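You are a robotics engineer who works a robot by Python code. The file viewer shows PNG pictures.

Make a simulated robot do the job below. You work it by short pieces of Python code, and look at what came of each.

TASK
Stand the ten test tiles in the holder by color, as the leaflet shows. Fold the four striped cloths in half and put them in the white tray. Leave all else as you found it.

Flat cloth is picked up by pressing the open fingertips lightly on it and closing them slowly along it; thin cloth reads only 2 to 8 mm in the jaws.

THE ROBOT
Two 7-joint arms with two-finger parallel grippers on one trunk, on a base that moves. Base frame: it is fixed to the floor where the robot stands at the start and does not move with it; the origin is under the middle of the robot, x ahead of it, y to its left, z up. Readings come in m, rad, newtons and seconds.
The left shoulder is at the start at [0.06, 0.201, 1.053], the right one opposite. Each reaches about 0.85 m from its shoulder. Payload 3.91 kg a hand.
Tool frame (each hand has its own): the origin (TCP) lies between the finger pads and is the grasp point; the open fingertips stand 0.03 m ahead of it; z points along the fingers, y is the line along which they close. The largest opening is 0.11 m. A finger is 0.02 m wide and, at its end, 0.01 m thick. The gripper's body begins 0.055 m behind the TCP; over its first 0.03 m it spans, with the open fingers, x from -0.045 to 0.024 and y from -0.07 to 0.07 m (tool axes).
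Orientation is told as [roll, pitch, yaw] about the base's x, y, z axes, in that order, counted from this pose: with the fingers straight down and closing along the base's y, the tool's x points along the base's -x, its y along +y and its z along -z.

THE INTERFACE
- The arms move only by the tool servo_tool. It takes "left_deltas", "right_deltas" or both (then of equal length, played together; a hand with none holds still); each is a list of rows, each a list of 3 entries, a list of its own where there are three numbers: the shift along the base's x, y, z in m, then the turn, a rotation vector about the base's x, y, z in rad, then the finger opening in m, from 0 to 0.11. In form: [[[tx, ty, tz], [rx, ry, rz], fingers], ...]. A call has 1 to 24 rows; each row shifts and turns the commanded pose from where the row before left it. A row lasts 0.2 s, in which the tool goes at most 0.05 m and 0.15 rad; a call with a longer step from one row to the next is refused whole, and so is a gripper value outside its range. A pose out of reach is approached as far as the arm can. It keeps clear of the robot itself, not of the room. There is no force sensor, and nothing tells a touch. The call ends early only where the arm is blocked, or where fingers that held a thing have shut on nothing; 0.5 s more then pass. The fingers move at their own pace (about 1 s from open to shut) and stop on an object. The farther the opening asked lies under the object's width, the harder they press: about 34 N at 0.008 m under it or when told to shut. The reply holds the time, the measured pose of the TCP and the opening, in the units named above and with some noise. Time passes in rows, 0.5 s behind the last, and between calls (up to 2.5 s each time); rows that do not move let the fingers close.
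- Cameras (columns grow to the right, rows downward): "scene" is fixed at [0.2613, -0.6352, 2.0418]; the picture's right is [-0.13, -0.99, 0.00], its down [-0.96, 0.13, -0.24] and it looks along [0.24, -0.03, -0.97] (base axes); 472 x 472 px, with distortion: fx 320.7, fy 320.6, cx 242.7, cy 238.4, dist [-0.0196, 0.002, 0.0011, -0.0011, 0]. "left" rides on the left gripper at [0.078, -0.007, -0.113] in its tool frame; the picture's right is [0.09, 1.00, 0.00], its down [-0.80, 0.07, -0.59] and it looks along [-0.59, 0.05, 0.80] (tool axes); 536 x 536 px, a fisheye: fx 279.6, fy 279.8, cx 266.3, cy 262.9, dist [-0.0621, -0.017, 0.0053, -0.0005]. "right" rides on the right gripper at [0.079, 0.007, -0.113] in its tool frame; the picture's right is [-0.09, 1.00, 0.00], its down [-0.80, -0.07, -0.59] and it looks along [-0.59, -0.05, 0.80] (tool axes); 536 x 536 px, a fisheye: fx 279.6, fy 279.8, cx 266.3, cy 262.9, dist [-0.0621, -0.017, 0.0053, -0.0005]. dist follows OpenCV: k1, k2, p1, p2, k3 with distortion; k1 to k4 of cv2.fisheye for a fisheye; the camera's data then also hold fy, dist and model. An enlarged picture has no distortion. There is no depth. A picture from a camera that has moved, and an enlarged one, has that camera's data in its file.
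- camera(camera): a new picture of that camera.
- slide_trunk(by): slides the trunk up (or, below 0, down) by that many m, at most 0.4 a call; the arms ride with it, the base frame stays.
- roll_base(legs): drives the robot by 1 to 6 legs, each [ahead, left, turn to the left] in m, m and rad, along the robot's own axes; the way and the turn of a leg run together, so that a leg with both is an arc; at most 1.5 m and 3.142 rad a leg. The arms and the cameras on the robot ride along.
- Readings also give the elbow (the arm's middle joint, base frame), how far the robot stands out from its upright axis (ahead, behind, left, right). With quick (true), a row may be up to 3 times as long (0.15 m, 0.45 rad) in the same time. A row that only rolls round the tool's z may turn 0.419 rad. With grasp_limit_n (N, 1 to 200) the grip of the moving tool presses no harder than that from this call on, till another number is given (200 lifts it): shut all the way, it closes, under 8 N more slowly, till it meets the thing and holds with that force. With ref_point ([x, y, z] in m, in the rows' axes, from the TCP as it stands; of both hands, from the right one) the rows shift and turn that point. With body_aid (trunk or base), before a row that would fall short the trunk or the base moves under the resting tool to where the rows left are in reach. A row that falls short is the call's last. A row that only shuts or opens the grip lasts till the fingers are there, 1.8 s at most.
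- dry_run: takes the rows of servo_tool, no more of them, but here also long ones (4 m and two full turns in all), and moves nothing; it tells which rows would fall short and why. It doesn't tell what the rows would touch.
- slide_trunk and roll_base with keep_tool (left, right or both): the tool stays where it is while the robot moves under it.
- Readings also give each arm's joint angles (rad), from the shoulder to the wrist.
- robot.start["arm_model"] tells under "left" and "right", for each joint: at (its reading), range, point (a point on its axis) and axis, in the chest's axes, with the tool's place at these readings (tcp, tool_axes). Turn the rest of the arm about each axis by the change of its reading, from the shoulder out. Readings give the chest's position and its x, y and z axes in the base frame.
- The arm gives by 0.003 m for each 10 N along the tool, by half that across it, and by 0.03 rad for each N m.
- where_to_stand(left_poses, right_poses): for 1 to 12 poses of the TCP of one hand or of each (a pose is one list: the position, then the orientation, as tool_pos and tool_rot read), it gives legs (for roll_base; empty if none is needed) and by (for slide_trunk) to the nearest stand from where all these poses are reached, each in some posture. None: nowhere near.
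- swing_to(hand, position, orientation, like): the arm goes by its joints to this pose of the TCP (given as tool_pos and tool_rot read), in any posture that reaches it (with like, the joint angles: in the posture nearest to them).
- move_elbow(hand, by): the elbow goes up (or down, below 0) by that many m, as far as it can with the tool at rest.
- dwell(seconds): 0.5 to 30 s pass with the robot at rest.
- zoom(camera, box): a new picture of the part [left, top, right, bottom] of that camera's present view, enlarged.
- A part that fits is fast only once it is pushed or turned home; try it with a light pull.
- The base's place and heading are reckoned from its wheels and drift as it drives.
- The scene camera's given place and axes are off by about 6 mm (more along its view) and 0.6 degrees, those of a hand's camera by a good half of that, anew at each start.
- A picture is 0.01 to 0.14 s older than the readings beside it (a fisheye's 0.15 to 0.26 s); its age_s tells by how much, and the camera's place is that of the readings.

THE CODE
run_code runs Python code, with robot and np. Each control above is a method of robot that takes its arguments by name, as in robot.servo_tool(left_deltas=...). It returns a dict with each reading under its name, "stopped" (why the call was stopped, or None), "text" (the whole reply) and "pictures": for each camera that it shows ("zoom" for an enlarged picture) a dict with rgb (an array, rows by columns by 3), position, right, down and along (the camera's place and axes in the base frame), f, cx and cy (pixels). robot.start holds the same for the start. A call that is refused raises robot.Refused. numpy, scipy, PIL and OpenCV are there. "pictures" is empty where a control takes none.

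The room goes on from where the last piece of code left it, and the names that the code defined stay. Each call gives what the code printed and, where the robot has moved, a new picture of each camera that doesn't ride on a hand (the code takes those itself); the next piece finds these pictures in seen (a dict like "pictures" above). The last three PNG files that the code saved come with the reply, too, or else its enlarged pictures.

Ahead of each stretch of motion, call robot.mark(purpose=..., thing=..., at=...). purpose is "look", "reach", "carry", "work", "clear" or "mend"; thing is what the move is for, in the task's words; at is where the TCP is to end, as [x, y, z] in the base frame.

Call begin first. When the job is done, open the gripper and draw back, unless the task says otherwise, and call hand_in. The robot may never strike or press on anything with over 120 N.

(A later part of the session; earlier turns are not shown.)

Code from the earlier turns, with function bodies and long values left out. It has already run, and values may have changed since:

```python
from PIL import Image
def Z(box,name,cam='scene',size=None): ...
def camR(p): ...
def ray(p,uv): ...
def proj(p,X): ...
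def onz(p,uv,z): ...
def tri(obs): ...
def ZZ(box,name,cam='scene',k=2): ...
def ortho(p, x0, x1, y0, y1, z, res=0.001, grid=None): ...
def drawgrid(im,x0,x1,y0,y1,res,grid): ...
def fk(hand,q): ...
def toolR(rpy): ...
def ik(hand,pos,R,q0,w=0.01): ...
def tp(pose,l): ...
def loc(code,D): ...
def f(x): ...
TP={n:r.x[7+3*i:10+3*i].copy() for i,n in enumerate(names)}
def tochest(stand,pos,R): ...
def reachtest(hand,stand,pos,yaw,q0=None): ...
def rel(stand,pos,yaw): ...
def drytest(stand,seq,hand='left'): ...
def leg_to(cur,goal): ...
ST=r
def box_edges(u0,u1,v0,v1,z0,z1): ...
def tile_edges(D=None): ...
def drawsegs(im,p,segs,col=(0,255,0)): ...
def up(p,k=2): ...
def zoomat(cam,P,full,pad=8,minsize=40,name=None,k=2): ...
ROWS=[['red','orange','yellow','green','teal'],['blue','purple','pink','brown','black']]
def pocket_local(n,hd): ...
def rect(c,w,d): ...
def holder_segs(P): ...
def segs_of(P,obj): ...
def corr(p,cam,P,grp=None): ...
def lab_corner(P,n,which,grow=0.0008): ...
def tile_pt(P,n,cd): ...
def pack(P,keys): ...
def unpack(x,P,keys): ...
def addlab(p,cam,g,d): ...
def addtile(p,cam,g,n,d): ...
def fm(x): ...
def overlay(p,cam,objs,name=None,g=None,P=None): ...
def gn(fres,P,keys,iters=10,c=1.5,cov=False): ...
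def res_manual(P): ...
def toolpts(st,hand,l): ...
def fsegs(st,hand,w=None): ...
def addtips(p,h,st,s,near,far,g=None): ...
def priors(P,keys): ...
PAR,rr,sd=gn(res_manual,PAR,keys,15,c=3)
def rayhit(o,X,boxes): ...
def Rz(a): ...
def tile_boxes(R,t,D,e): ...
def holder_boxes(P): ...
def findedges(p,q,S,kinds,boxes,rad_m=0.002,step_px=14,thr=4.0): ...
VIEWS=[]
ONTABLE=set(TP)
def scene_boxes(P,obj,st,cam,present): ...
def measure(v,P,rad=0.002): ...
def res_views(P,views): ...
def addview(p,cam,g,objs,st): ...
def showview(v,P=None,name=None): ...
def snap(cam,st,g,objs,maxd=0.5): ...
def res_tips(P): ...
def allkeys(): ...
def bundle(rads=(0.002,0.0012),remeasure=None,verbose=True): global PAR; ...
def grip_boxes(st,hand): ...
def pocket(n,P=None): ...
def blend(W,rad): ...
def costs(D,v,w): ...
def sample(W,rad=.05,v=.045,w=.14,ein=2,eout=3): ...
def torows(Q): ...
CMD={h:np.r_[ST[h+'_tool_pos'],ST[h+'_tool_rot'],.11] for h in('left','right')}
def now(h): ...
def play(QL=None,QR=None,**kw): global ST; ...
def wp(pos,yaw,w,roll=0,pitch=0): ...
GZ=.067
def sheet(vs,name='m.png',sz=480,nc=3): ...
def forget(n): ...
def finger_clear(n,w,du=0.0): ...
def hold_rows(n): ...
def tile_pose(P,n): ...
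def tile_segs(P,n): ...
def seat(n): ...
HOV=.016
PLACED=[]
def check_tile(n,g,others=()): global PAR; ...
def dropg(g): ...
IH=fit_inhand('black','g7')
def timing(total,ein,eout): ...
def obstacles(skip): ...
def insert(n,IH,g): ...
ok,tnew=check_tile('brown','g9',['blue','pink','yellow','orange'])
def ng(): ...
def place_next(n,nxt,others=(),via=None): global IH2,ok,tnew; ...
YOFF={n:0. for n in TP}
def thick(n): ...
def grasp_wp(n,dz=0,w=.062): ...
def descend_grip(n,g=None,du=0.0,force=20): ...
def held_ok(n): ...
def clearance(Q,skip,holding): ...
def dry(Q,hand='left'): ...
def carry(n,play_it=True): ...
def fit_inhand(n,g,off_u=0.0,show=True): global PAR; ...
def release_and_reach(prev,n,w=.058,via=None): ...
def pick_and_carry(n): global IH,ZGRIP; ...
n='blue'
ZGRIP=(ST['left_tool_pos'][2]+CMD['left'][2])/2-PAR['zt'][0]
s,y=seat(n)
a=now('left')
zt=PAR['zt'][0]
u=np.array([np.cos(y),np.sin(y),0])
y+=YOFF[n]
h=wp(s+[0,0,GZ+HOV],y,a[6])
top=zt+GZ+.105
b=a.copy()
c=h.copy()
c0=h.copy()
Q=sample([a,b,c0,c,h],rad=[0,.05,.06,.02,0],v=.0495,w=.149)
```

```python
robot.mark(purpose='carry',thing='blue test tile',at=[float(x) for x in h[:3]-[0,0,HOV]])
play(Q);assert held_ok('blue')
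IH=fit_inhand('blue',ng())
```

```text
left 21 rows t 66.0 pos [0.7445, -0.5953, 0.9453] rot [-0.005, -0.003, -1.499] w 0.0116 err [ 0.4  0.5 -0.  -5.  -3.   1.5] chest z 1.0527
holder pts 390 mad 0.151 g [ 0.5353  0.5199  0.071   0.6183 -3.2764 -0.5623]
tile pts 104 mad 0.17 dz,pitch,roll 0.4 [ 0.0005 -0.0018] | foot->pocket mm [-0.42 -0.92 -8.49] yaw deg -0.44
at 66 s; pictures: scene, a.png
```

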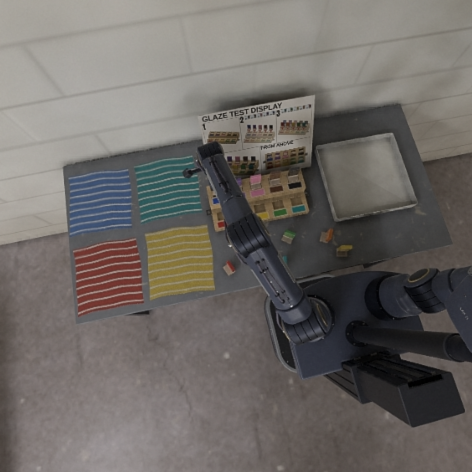

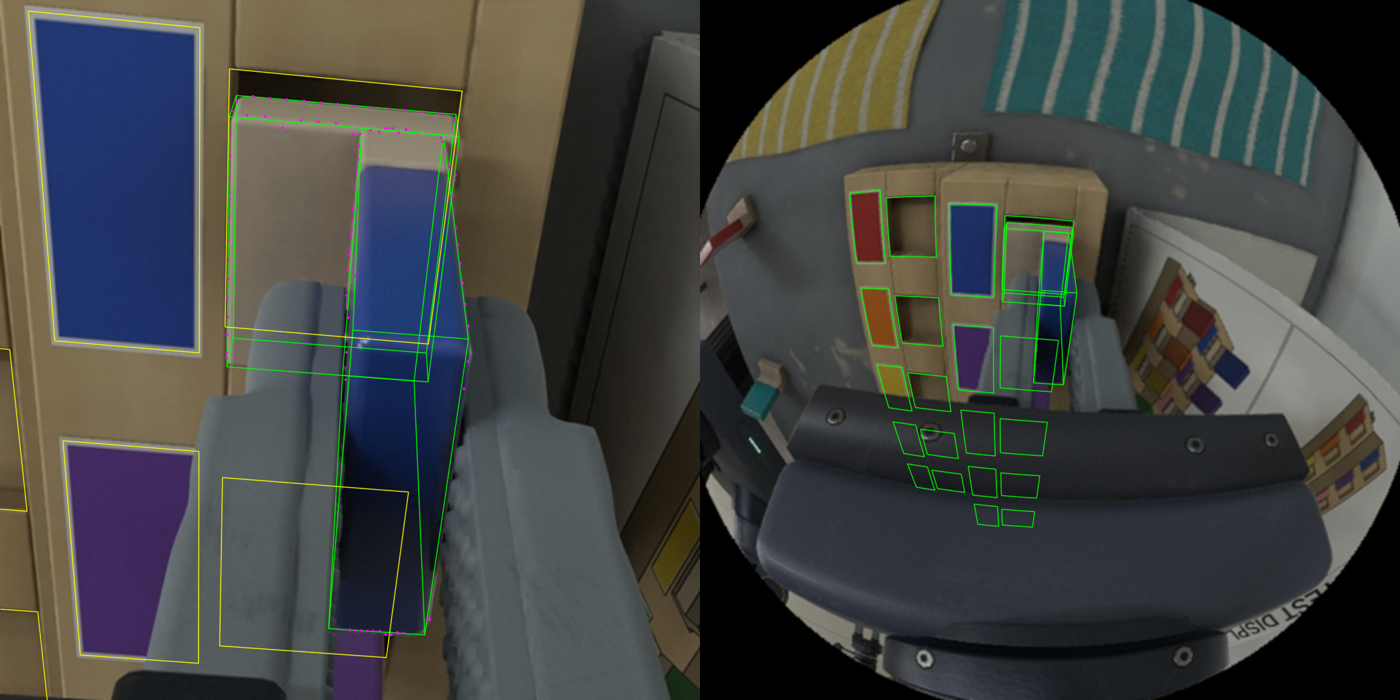

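```python
place_next('blue','teal',['green','red'])
```

```text
left 5 rows t 67.2 pos [0.7438, -0.5965, 0.929] rot [-0.007, -0.003, -1.508] w 0.0116 err [-0.3 -0.2  0.3 -2.   0.  -1.3] chest z 1.0527
holder pts 347 mad 0.128 g [ 0.7123  0.4511  0.5448  0.9313 -2.5172 -0.5762]
tile pts 94 mad 0.128 dz,pitch,roll 2.6 [-0.0026  0.0032] | foot->pocket mm [ 0.4  -1.98  5.23] yaw deg -0.42
reach rows 13 clearance (0.0064, 1.4, 20)
left 1 rows t 68.0 pos [0.7438, -0.5966, 0.9295] rot [-0.007, -0.003, -1.508] w 0.0277 err [ 0.  -0.1  0.5  0.   0.   0. ] chest z 1.0527
left 13 rows t 71.2 pos [0.4312, -0.8105, 0.9256] rot [0.007, 0.0, -1.66] w 0.0587 err [-0.6 -0.3  0.8  7.   0.   2.8] chest z 1.0526
teal pts 118 mad 0.123 shift mm/mrad [-1.9 -0.8 -5.7] ok True
at 71 s; pictures: scene, a.png, b.png
```

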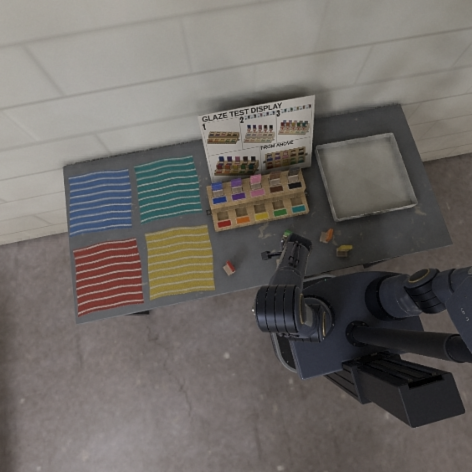

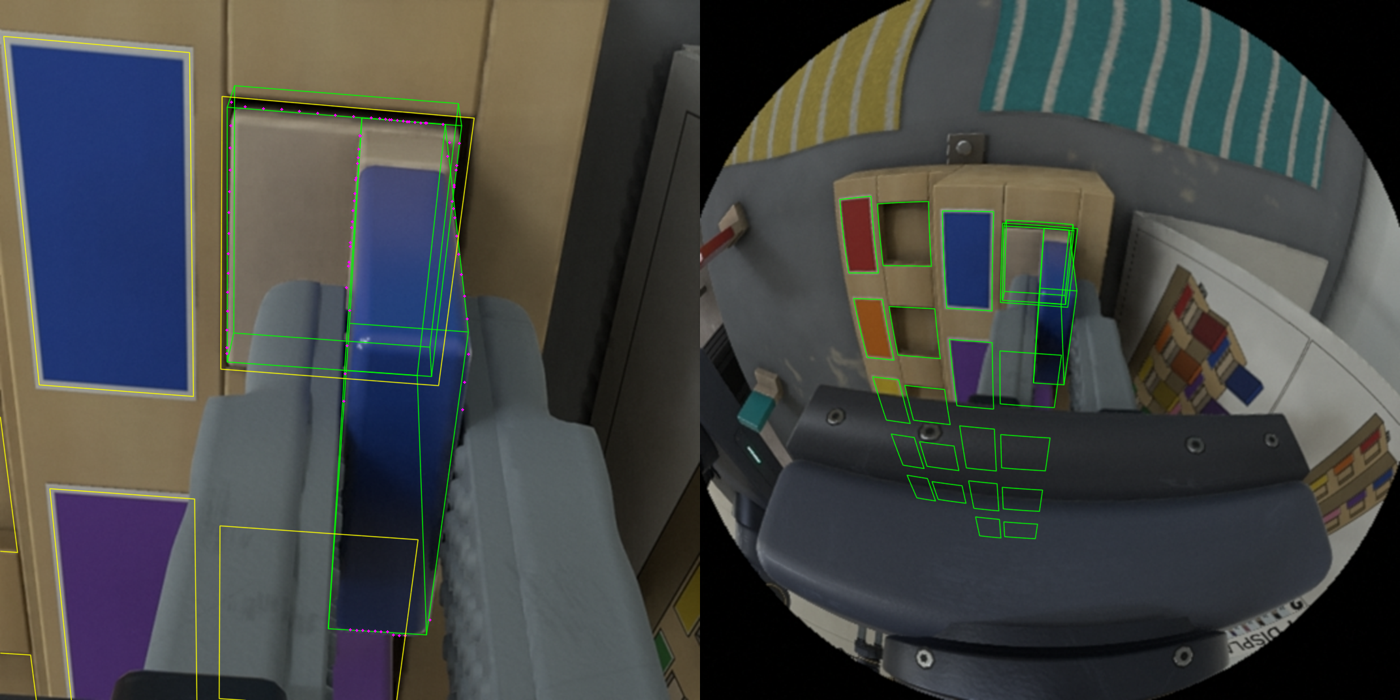

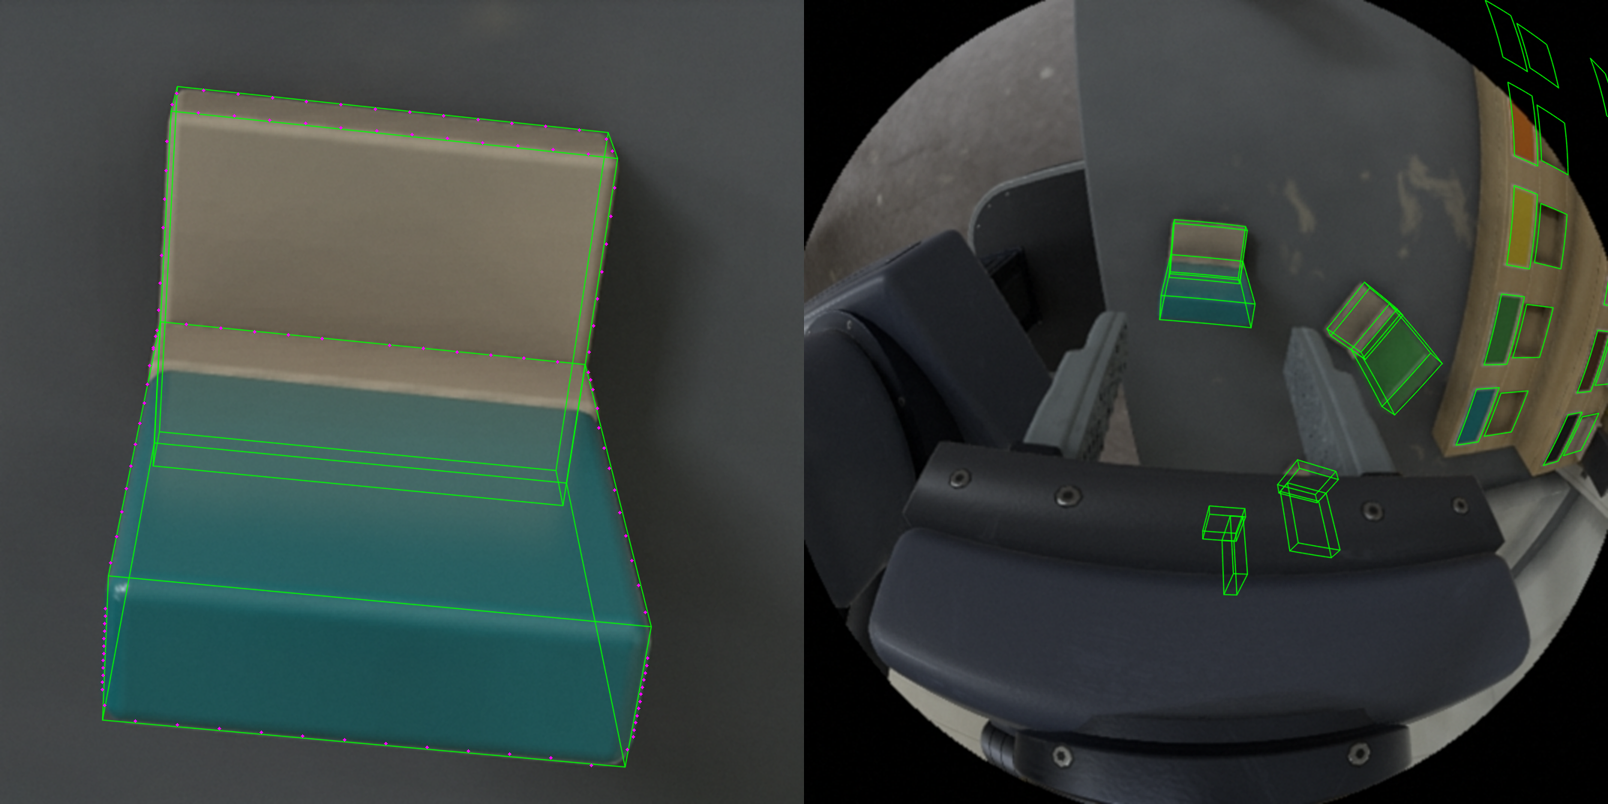

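```python
_=ZZ([200,155,320,240][:2]+[315,270],'c.png')
pick_and_carry('teal')
```

```text
finger room (np.float64(0.0653), 'green')
left 6 rows t 74.5 pos [0.4305, -0.8108, 0.8671] rot [-0.003, 0.005, -1.668] w 0.0396 err [ 0.  -0.1  0.3 -3.   5.  -1.2] chest z 1.0527
carry rows 18 clearance (0.0099, 18.0, 0)
left 18 rows t 79.3 pos [0.6809, -0.9011, 0.9038] rot [0.003, -0.005, 0.065] w 0.0396 err [ 0.3  0.1 -0.9  3.  -5.  -5.3] chest z 1.0529
holder pts 530 mad 0.108 g [ 0.1875 -0.3982  0.0413  0.1358 -1.7155  0.9315]
tile pts 103 mad 0.096 dz,pitch,roll 0.1 [-0.0056  0.0012] | foot->pocket mm [-0.87 -0.01 -7.05] yaw deg 0.44
at 79 s; pictures: scene, c.png, a.png
```

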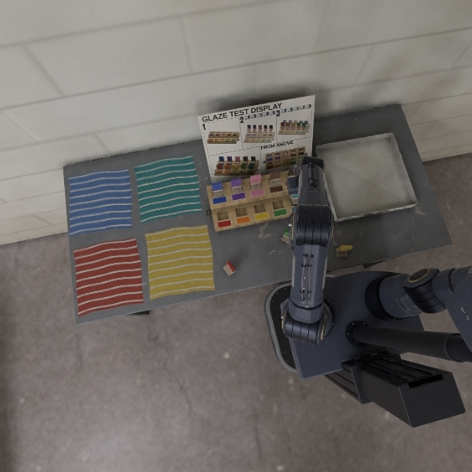

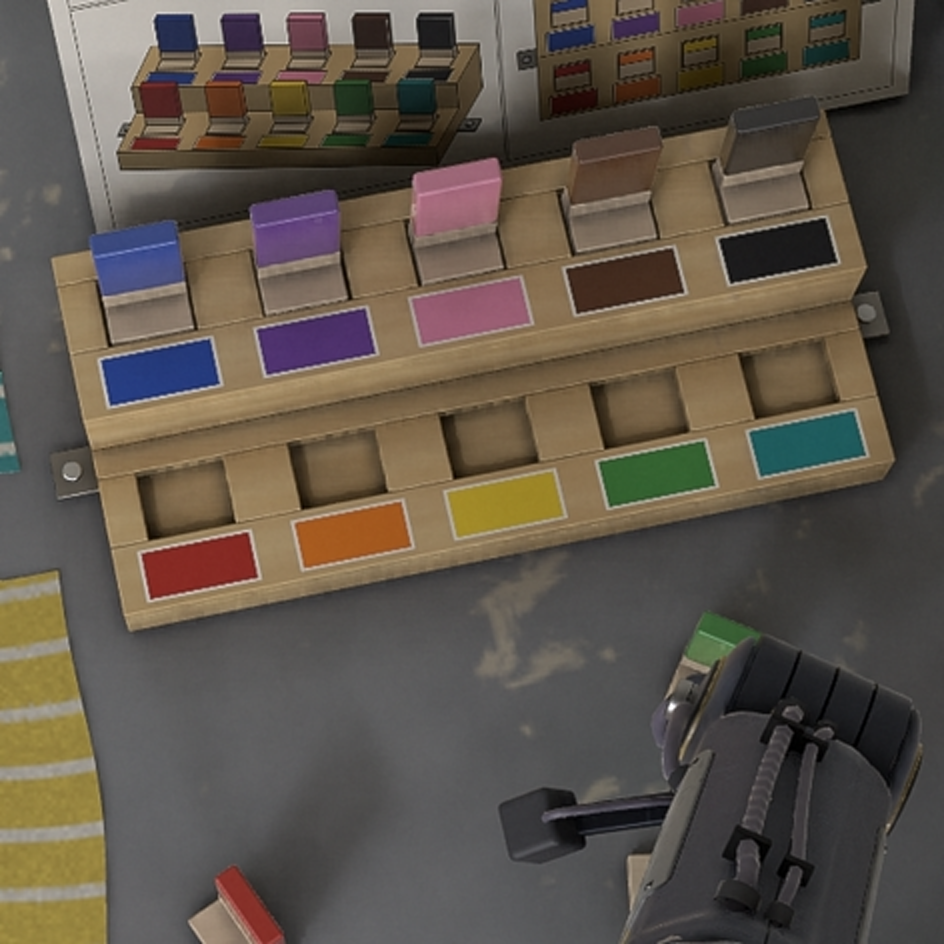

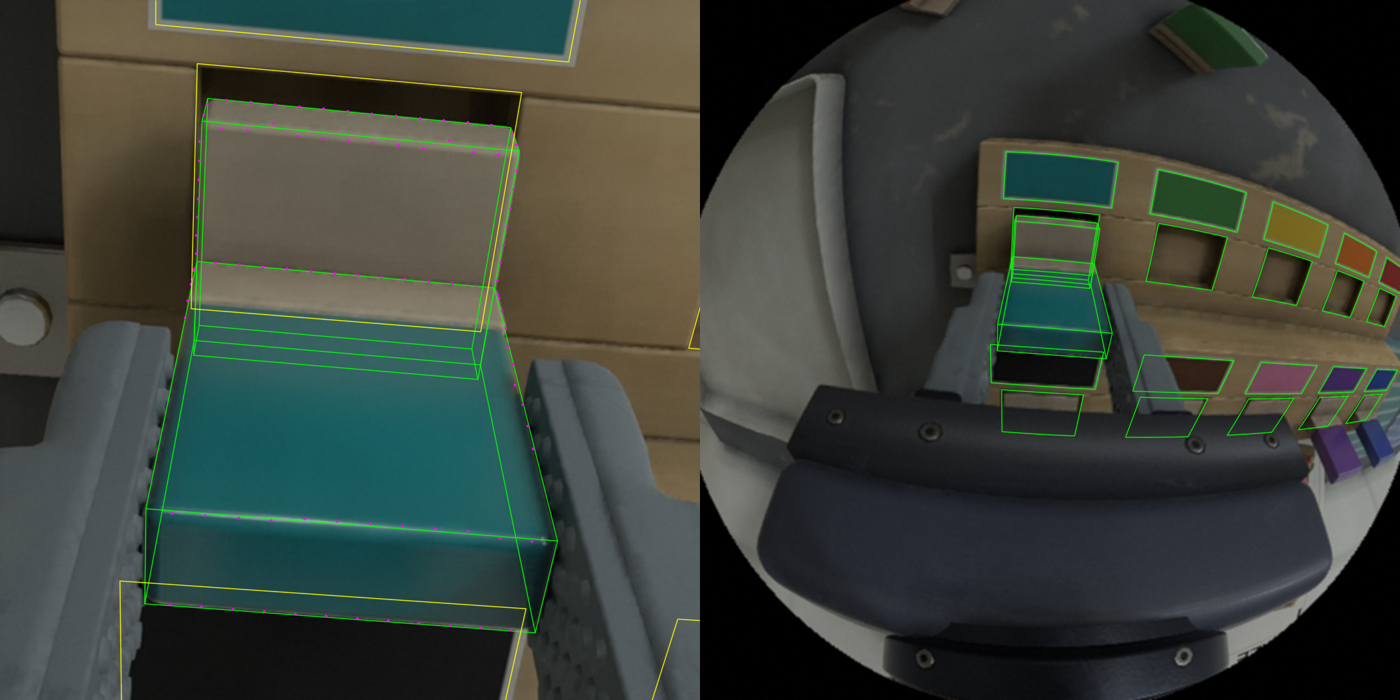

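```python
def release_and_reach(prev,n,w=.058,via=None):
    a=now('left');o=a.copy();o[6]=.054
    zt=PAR['zt'][0];s,y=seat(prev)
    u=o.copy();u[2]=a[2]+.066
    h=grasp_wp(n,.058,w)
    c=h.copy();c[2]=zt+.15;c[:2]+=(u-h)[:2]*.1;c[5]+=(u[5]-h[5])*.07
    u[:2]-=.004*np.array([np.cos(y),np.sin(y)])
    Q=sample([o,u]+(via or [])+[c,h],rad=[0,.025]+[.08]*len(via or [])+[.05,0],v=.048,w=.147)
    if prev not in PLACED: PLACED.append(prev)
    cl=clearance(Q,None,False);print('reach rows',len(Q)-1,'clearance',cl);assert cl[0]>.004
    d=dry(np.vstack([Q,grasp_wp(n,0,w)]));assert 'every row' in d,d
    robot.mark(purpose='clear',thing=prev+' test tile',at=[float(x) for x in u[:3]])
    play(np.array([a,o]))
    robot.mark(purpose='reach',thing=n+' test tile',at=[float(x) for x in grasp_wp(n)[:3]])
    return play(Q)
place_next('teal','green',['orange','yellow'])
```

```text
left 5 rows t 80.5 pos [0.68, -0.9007, 0.8895] rot [0.005, -0.003, 0.073] w 0.0396 err [-0.   0.4  1.3  2.   2.   0.3] chest z 1.0529
holder pts 431 mad 0.109 g [ 0.2197 -0.2714  0.5373  1.5622 -1.5698  0.9733]
tile pts 84 mad 0.139 dz,pitch,roll 0.7 [-0.0066  0.0002] | foot->pocket mm [ 0.47 -0.52  6.17] yaw deg -0.03
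reach rows 9 clearance (0.0066, 1.4, 20)
left 1 rows t 81.3 pos [0.6801, -0.901, 0.8885] rot [0.003, 0.0, 0.077] w 0.0535 err [ 0.1 -0.3 -1.  -2.   3.   4. ] chest z 1.0528
left 9 rows t 83.4 pos [0.5379, -0.8481, 0.9247] rot [-0.003, -0.002, -0.538] w 0.0568 err [ 0.   0.2 -0.1 -3.  -2.   5. ] chest z 1.0529
green pts 122 mad 0.113 shift mm/mrad [-1.  -0.1  3.4] ok True
at 83 s; pictures: scene, a.png, b.png
```

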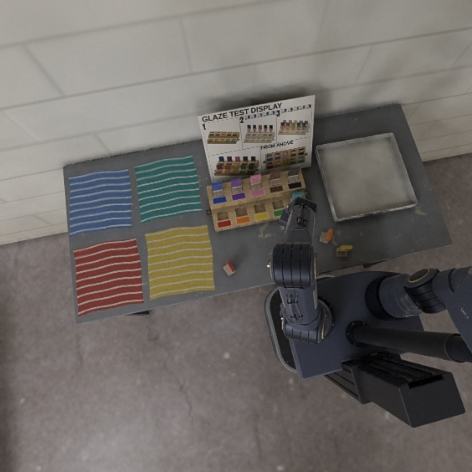

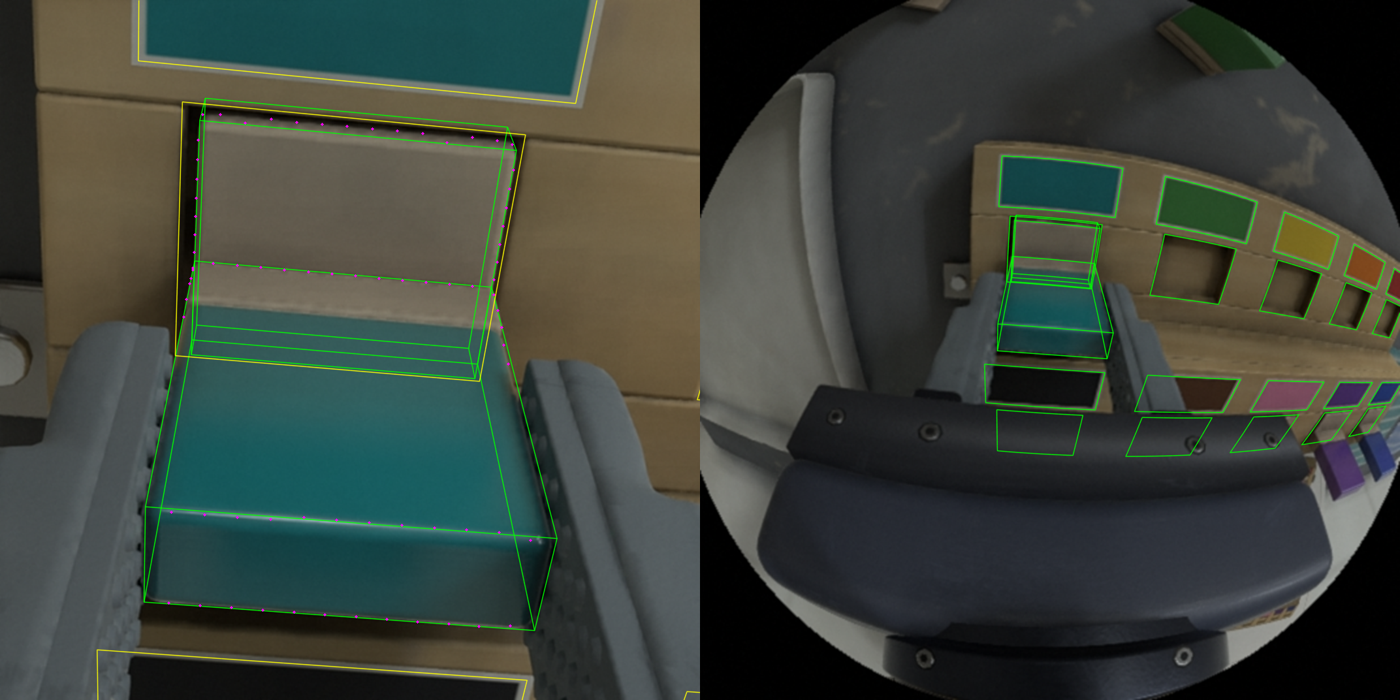

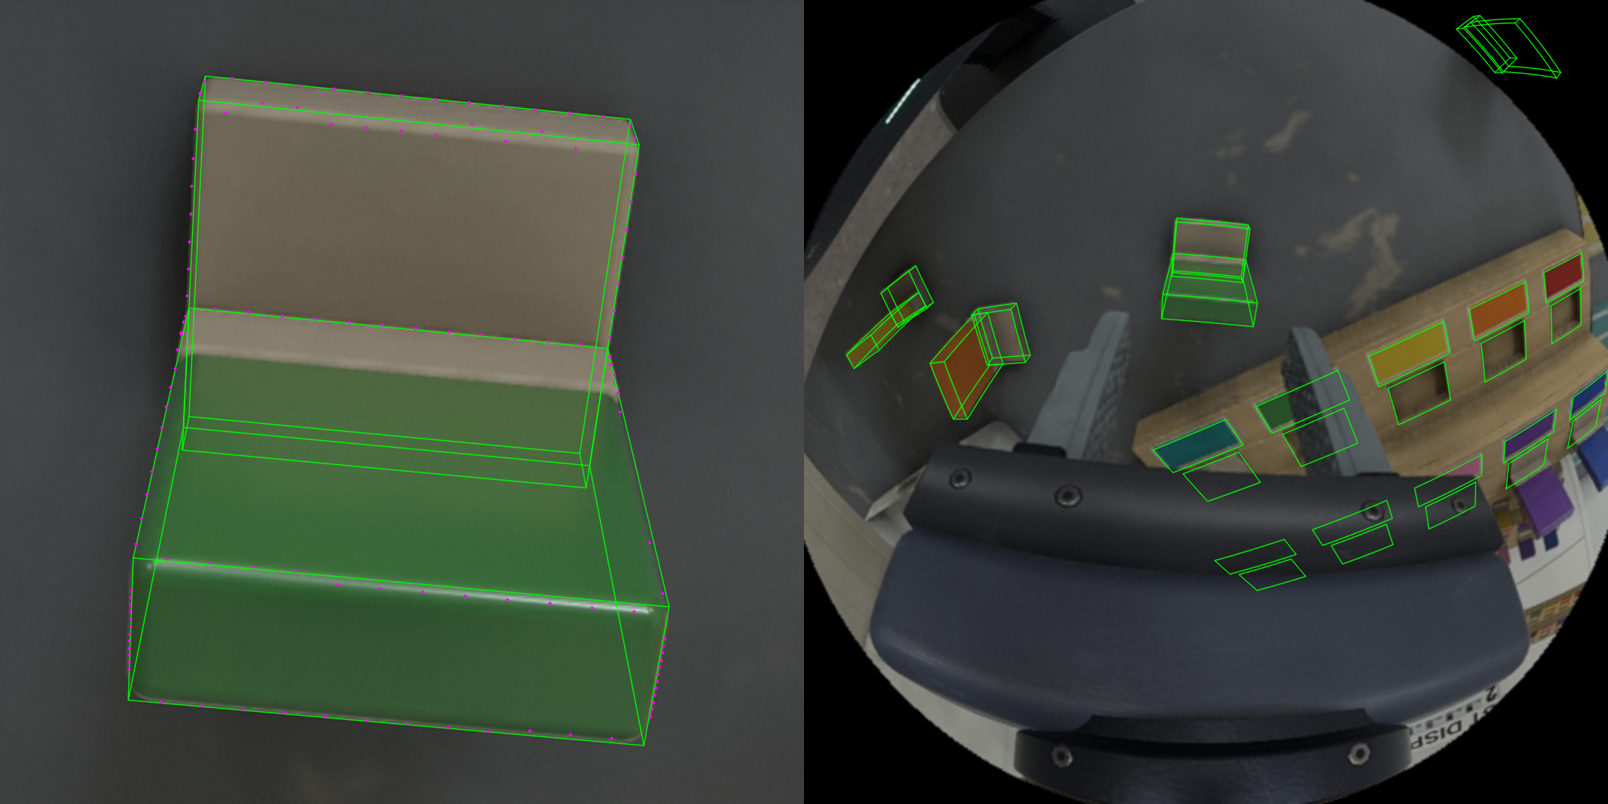

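```python
def carry(n,play_it=True):
    s,y=seat(n);a=now('left');zt=PAR['zt'][0];u=np.array([np.cos(y),np.sin(y),0]);y+=YOFF[n]
    h=wp(s+[0,0,GZ+HOV],y,a[6]);far=np.linalg.norm((a-h)[:2])>.25
    for lift in(.062,.075,.09,.105,.12):
        top=zt+GZ+lift
        b=a.copy();b[2]=top;b[5]+=(y-a[5])*.1;b[:2]+=(h-a)[:2]*.03
        c=h.copy();c[2]=zt+GZ+.06;c[5]+=(a[5]-y)*.02
        c0=h.copy();c0[2]=top;c0[:3]-=.08*u;c0[1]+=(a-h)[1]*.1;c0[5]+=(a[5]-y)*.15
        if far: Q=sample([a,b,c0,c,h],rad=[0,.04,.06,.02,0],v=.048,w=.147)
        else:
            c[2]=top;Q=sample([a,b,c,h],rad=[0,.04,.025,0],v=.048,w=.147)
        cl=clearance(Q[:-3],n,True)
        if cl[0]>.0145: break
    print('carry rows',len(Q)-1,'lift',lift,'clearance',cl,clearance(Q,n,True))
    if not play_it: return Q
    assert cl[0]>.012
    d=dry(Q);assert 'every row' in d,d
    robot.mark(purpose='carry',thing=n+' test tile',at=[float(x) for x in h[:3]-[0,0,HOV]])
    return play(Q)
pick_and_carry('green')
```

```text
finger room (np.float64(0.102), 'orange')
left 6 rows t 85.7 pos [0.5376, -0.8485, 0.8662] rot [0.0, 0.005, -0.539] w 0.0396 err [ 0.4 -0.1 -0.6  0.   5.   1.6] chest z 1.0529
carry rows 9 lift 0.062 clearance (0.0243, 5.8, 18) (0.0099, 9.0, 0)
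left 9 rows t 87.8 pos [0.6756, -0.8264, 0.9045] rot [0.0, 0.0, 0.065] w 0.0396 err [ 0.3 -0.  -0.2  0.   0.  -5.3] chest z 1.0529
holder pts 609 mad 0.111 g [ 0.2331  0.2478  2.0419  0.8279 -2.5947  1.6671]
tile pts 98 mad 0.11 dz,pitch,roll 0.1 [-0.0013  0.0003] | foot->pocket mm [ -1.21  -0.4  -10.28] yaw deg 0.38
at 88 s; pictures: scene, a.png
```

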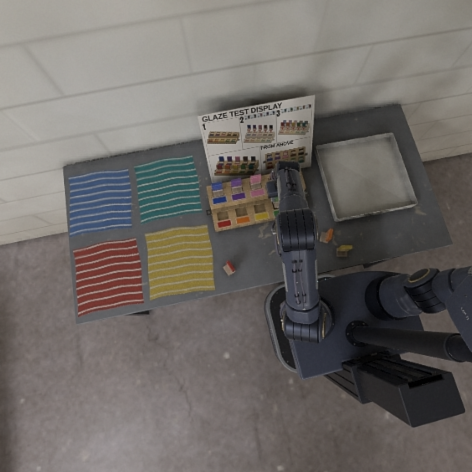

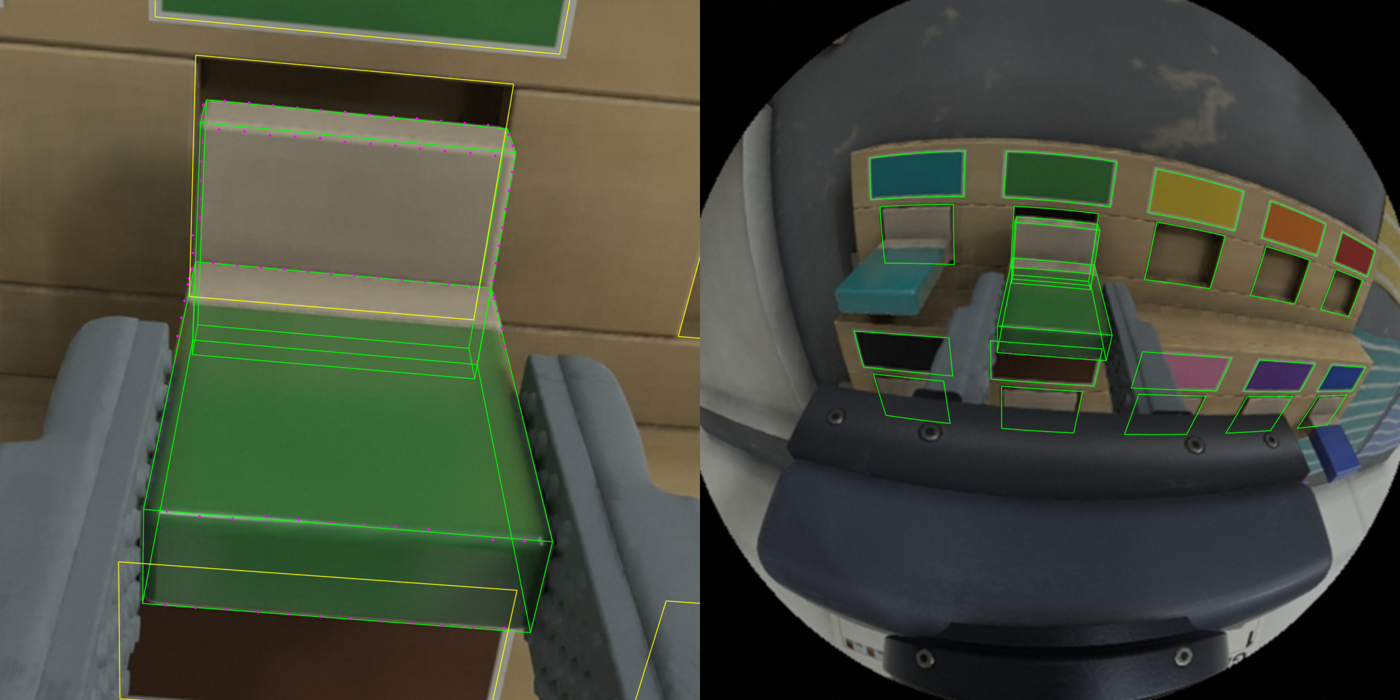

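```python
place_next('green','yellow',['orange'])
```

```text
left 5 rows t 89.1 pos [0.674, -0.8267, 0.8883] rot [0.0, -0.002, 0.072] w 0.0396 err [-0.4  0.   0.5  0.  -2.   0.4] chest z 1.0529
holder pts 479 mad 0.113 g [ 0.8188 -0.6658  0.6221  1.2204 -1.2135  0.9003]
tile pts 94 mad 0.133 dz,pitch,roll 1.5 [-0.0052  0.0008] | foot->pocket mm [0.81 1.04 6.02] yaw deg 0.03
reach rows 12 clearance (0.0069, 1.4, 20)
left 1 rows t 89.9 pos [0.6739, -0.8267, 0.8881] rot [0.002, 0.0, 0.072] w 0.0535 err [-0.1  0.  -0.2  2.   2.   0. ] chest z 1.0529
left 12 rows t 92.7 pos [0.455, -1.0484, 0.9247] rot [0.002, -0.004, -0.14] w 0.0568 err [ 0.1 -0.2 -0.1  2.  -4.   6.1] chest z 1.0529
yellow pts 104 mad 0.113 shift mm/mrad [-0.3 -0.7  4.8] ok True
at 93 s; pictures: scene, a.png, b.png
```

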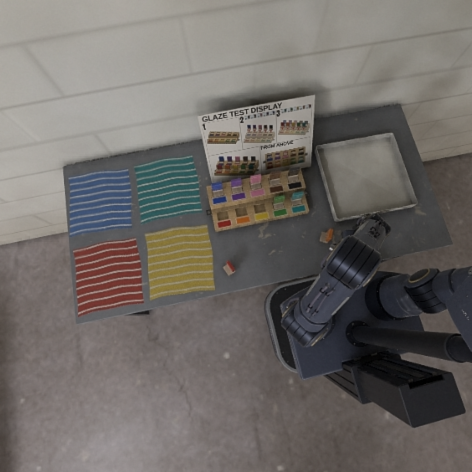

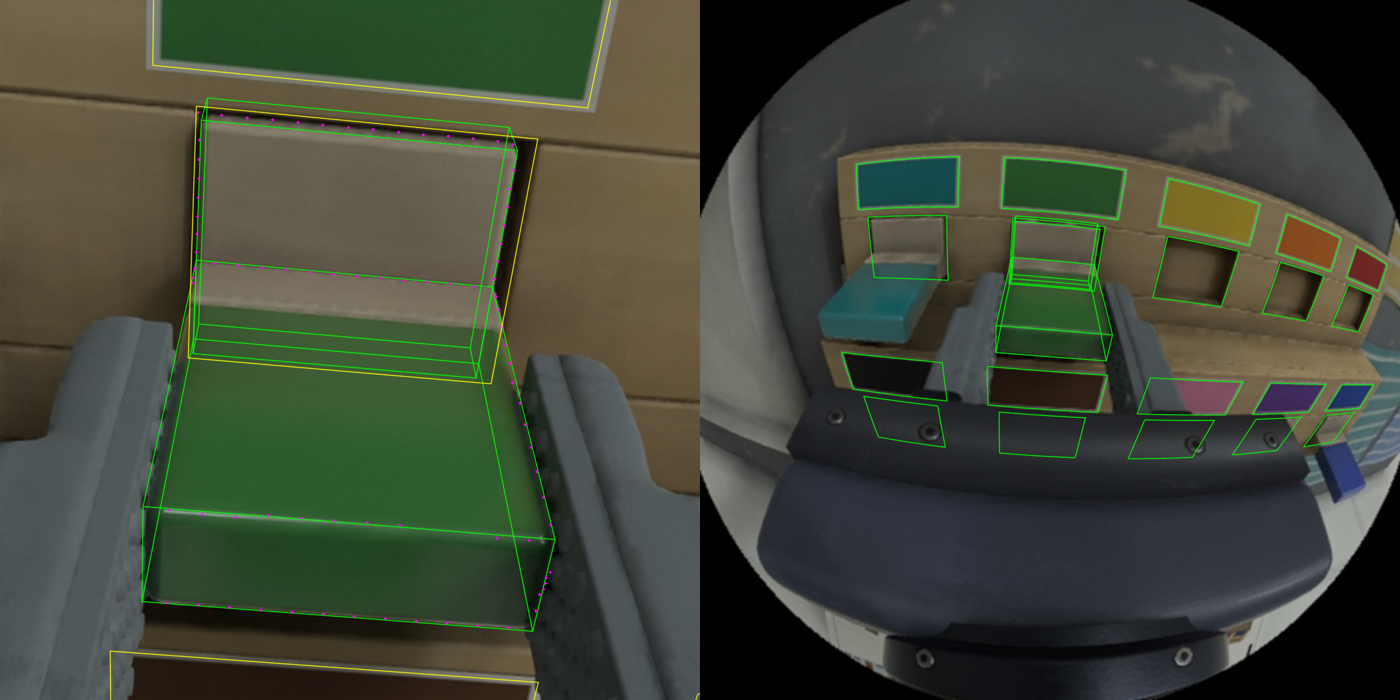

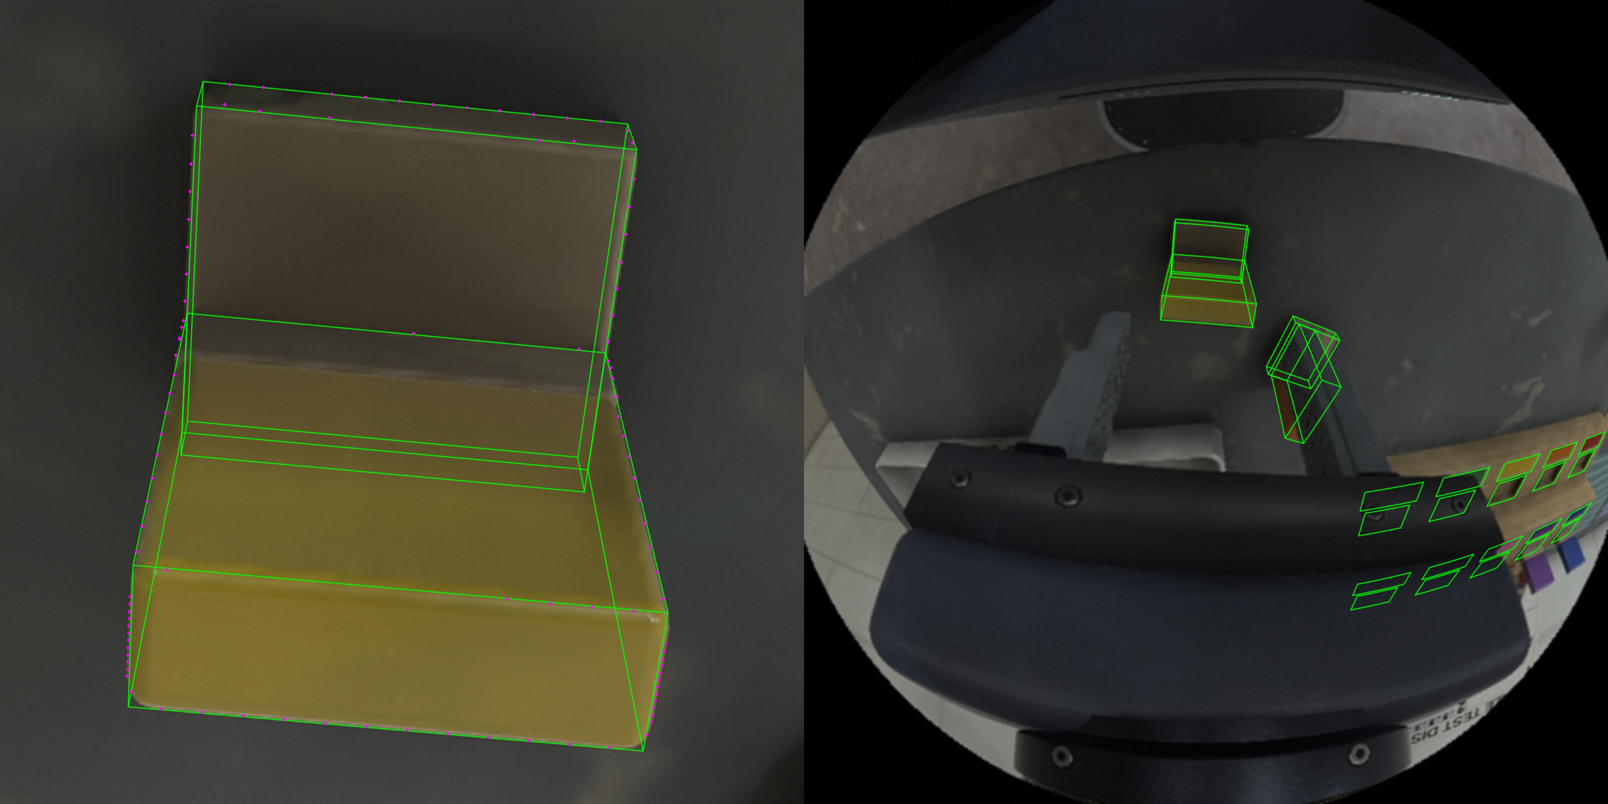

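```python
pick_and_carry('yellow')
```

```text
finger room (np.float64(0.026), 'orange')
left 6 rows t 95.1 pos [0.4551, -1.0488, 0.8668] rot [-0.005, 0.003, -0.148] w 0.0396 err [ 0.4 -0.1 -0.  -5.   3.  -5.3] chest z 1.0528
carry rows 14 lift 0.09 clearance (0.0192, 3.4, 2) (0.0099, 14.0, 0)
left 14 rows t 98.2 pos [0.6699, -0.7511, 0.9045] rot [0.005, 0.002, 0.066] w 0.0396 err [-0.2  0.4 -0.2  5.   2.  -4.3] chest z 1.0528
holder pts 687 mad 0.085 g [ 0.0296 -0.4855  1.043   0.8723 -1.8477  0.2992]
tile pts 90 mad 0.113 dz,pitch,roll -0.1 [0.0047 0.0004] | foot->pocket mm [-0.8  -0.61 -8.83] yaw deg 0.43
at 98 s; pictures: scene, a.png
```

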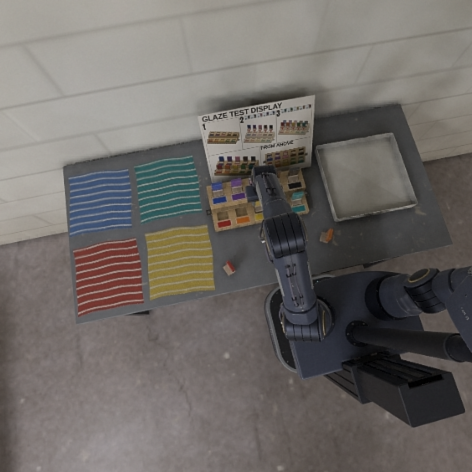

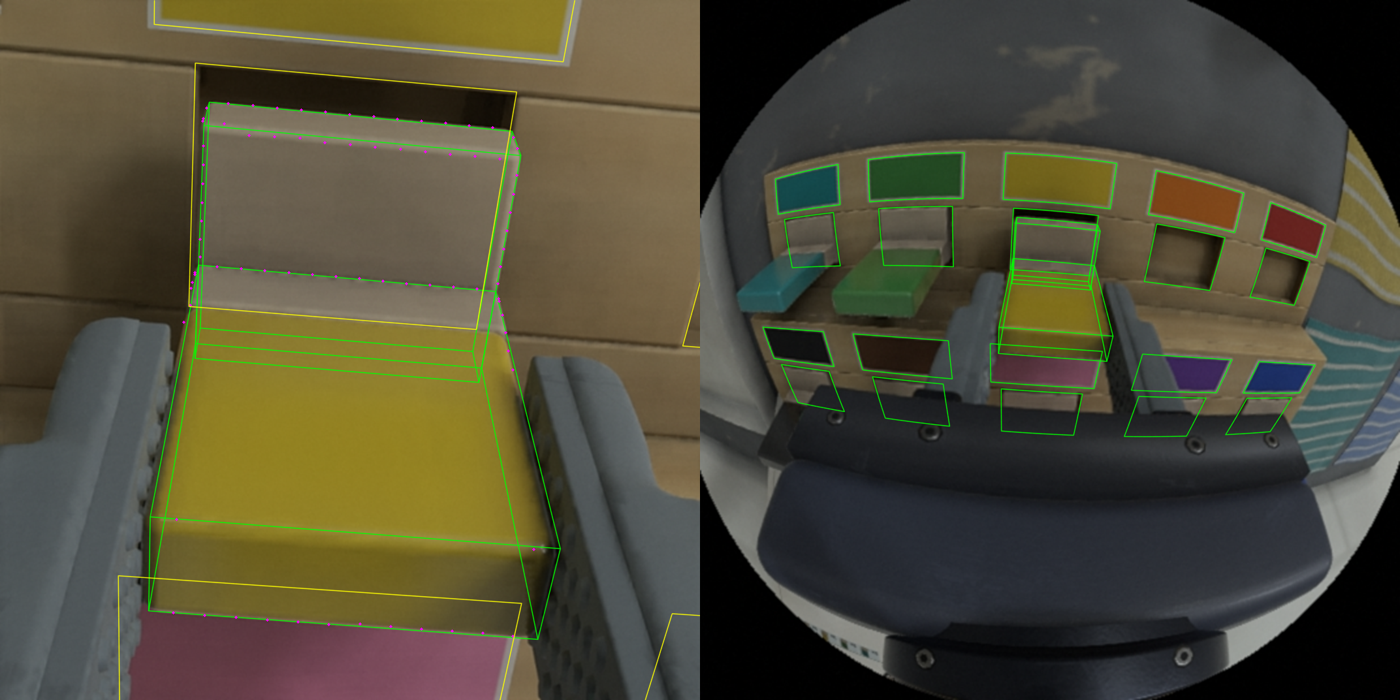

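```python
place_next('yellow','orange',[])
```

```text
left 5 rows t 99.6 pos [0.6687, -0.7517, 0.8886] rot [0.007, 0.002, 0.075] w 0.0396 err [-0.4 -0.   0.5  2.   0.   1.5] chest z 1.0528
holder pts 527 mad 0.102 g [ 0.373  -0.1891 -0.1805  0.1641 -2.1864  0.4235]
tile pts 73 mad 0.105 dz,pitch,roll 2.1 [-0.0023  0.0002] | foot->pocket mm [1.26 0.23 6.16] yaw deg 0.07
reach rows 19 clearance (0.0069, 1.4, 20)
left 1 rows t 100.5 pos [0.6687, -0.7522, 0.8878] rot [0.007, 0.003, 0.084] w 0.0535 err [ 0.  -0.5 -0.8  0.   1.   9. ] chest z 1.0528
left 19 rows t 104.6 pos [0.5127, -0.999, 0.9242] rot [-0.007, -0.003, -1.969] w 0.0568 err [ 0.4 -0.4 -0.6 -7.  -3.   5.7] chest z 1.0528
orange pts 115 mad 0.115 shift mm/mrad [-2.1 -0.7  3.5] ok True
at 105 s; pictures: scene, a.png, b.png
```

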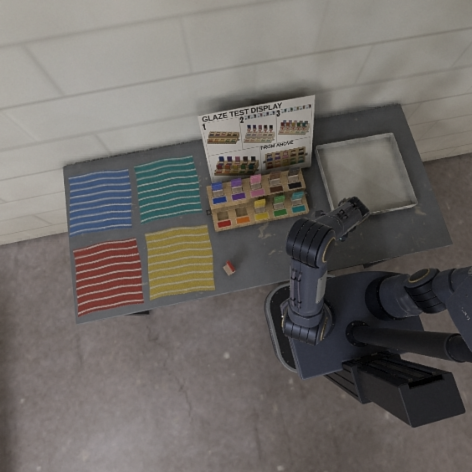

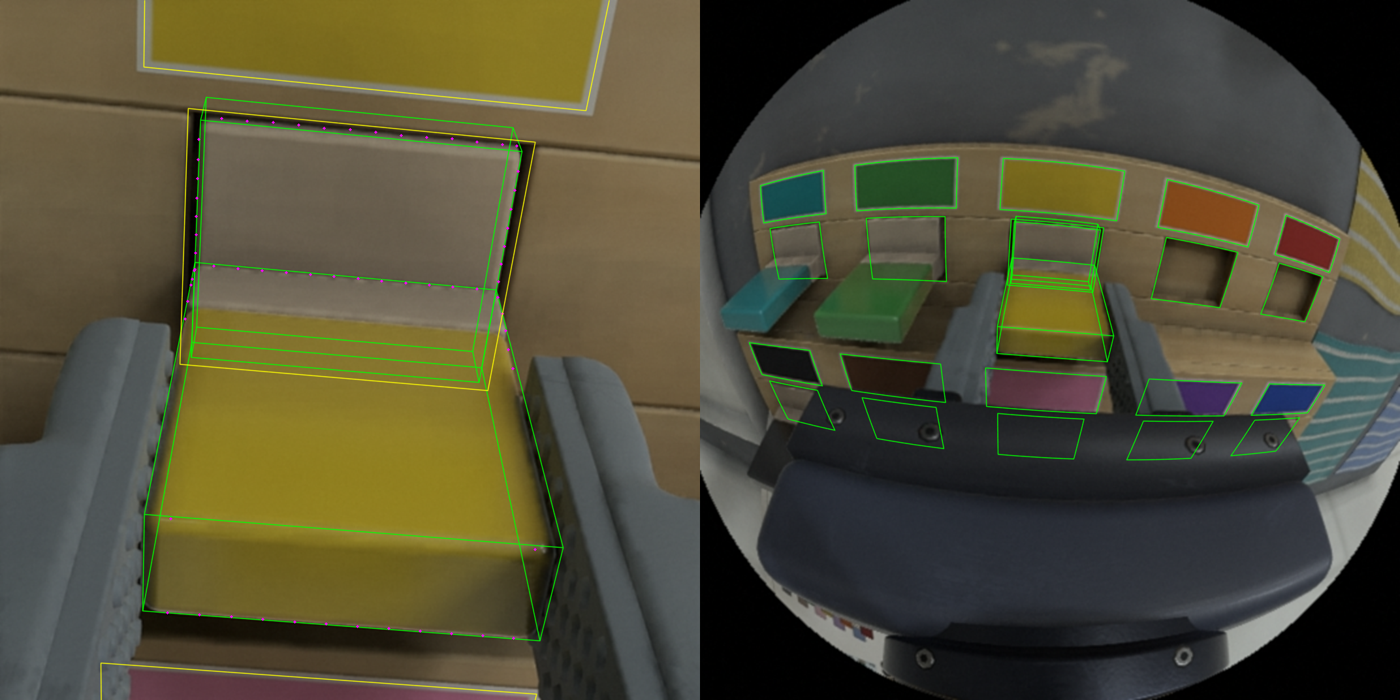

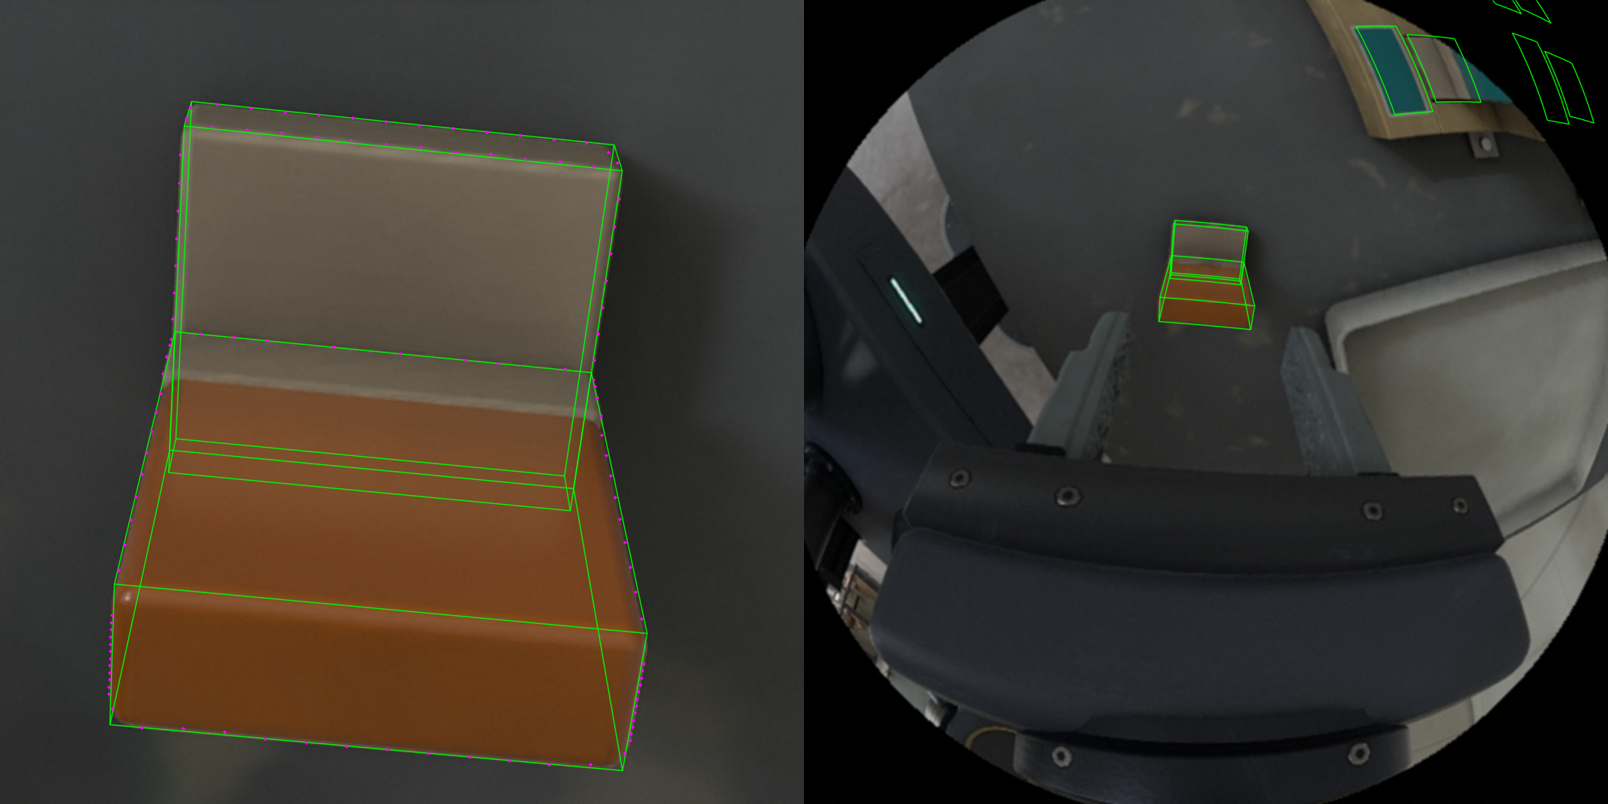

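```python
trayL=ZZ([330,150,536,356],None,'left')
pick_and_carry('orange')
```

```text
finger room (np.float64(0.3558), 'red')
left 6 rows t 107.1 pos [0.5105, -0.9986, 0.8666] rot [-0.004, 0.002, -1.977] w 0.0396 err [-0.3  0.5 -0.2 -4.   2.  -4.7] chest z 1.0528
carry rows 18 lift 0.062 clearance (0.0191, 14.8, 18) (0.0099, 18.0, 0)
left 18 rows t 111.0 pos [0.6654, -0.6765, 0.9044] rot [0.005, 0.002, 0.077] w 0.0396 err [ 0.6  0.1 -0.3  5.   2.   6.7] chest z 1.0531
holder pts 538 mad 0.105 g [-0.5662  0.7187  1.4387  0.0062 -4.9427 -5.4109]
tile pts 117 mad 0.098 dz,pitch,roll 0.6 [0.0033 0.009 ] | foot->pocket mm [-0.14 -0.77 -9.88] yaw deg 0.13
at 111 s; pictures: scene, a.png
```

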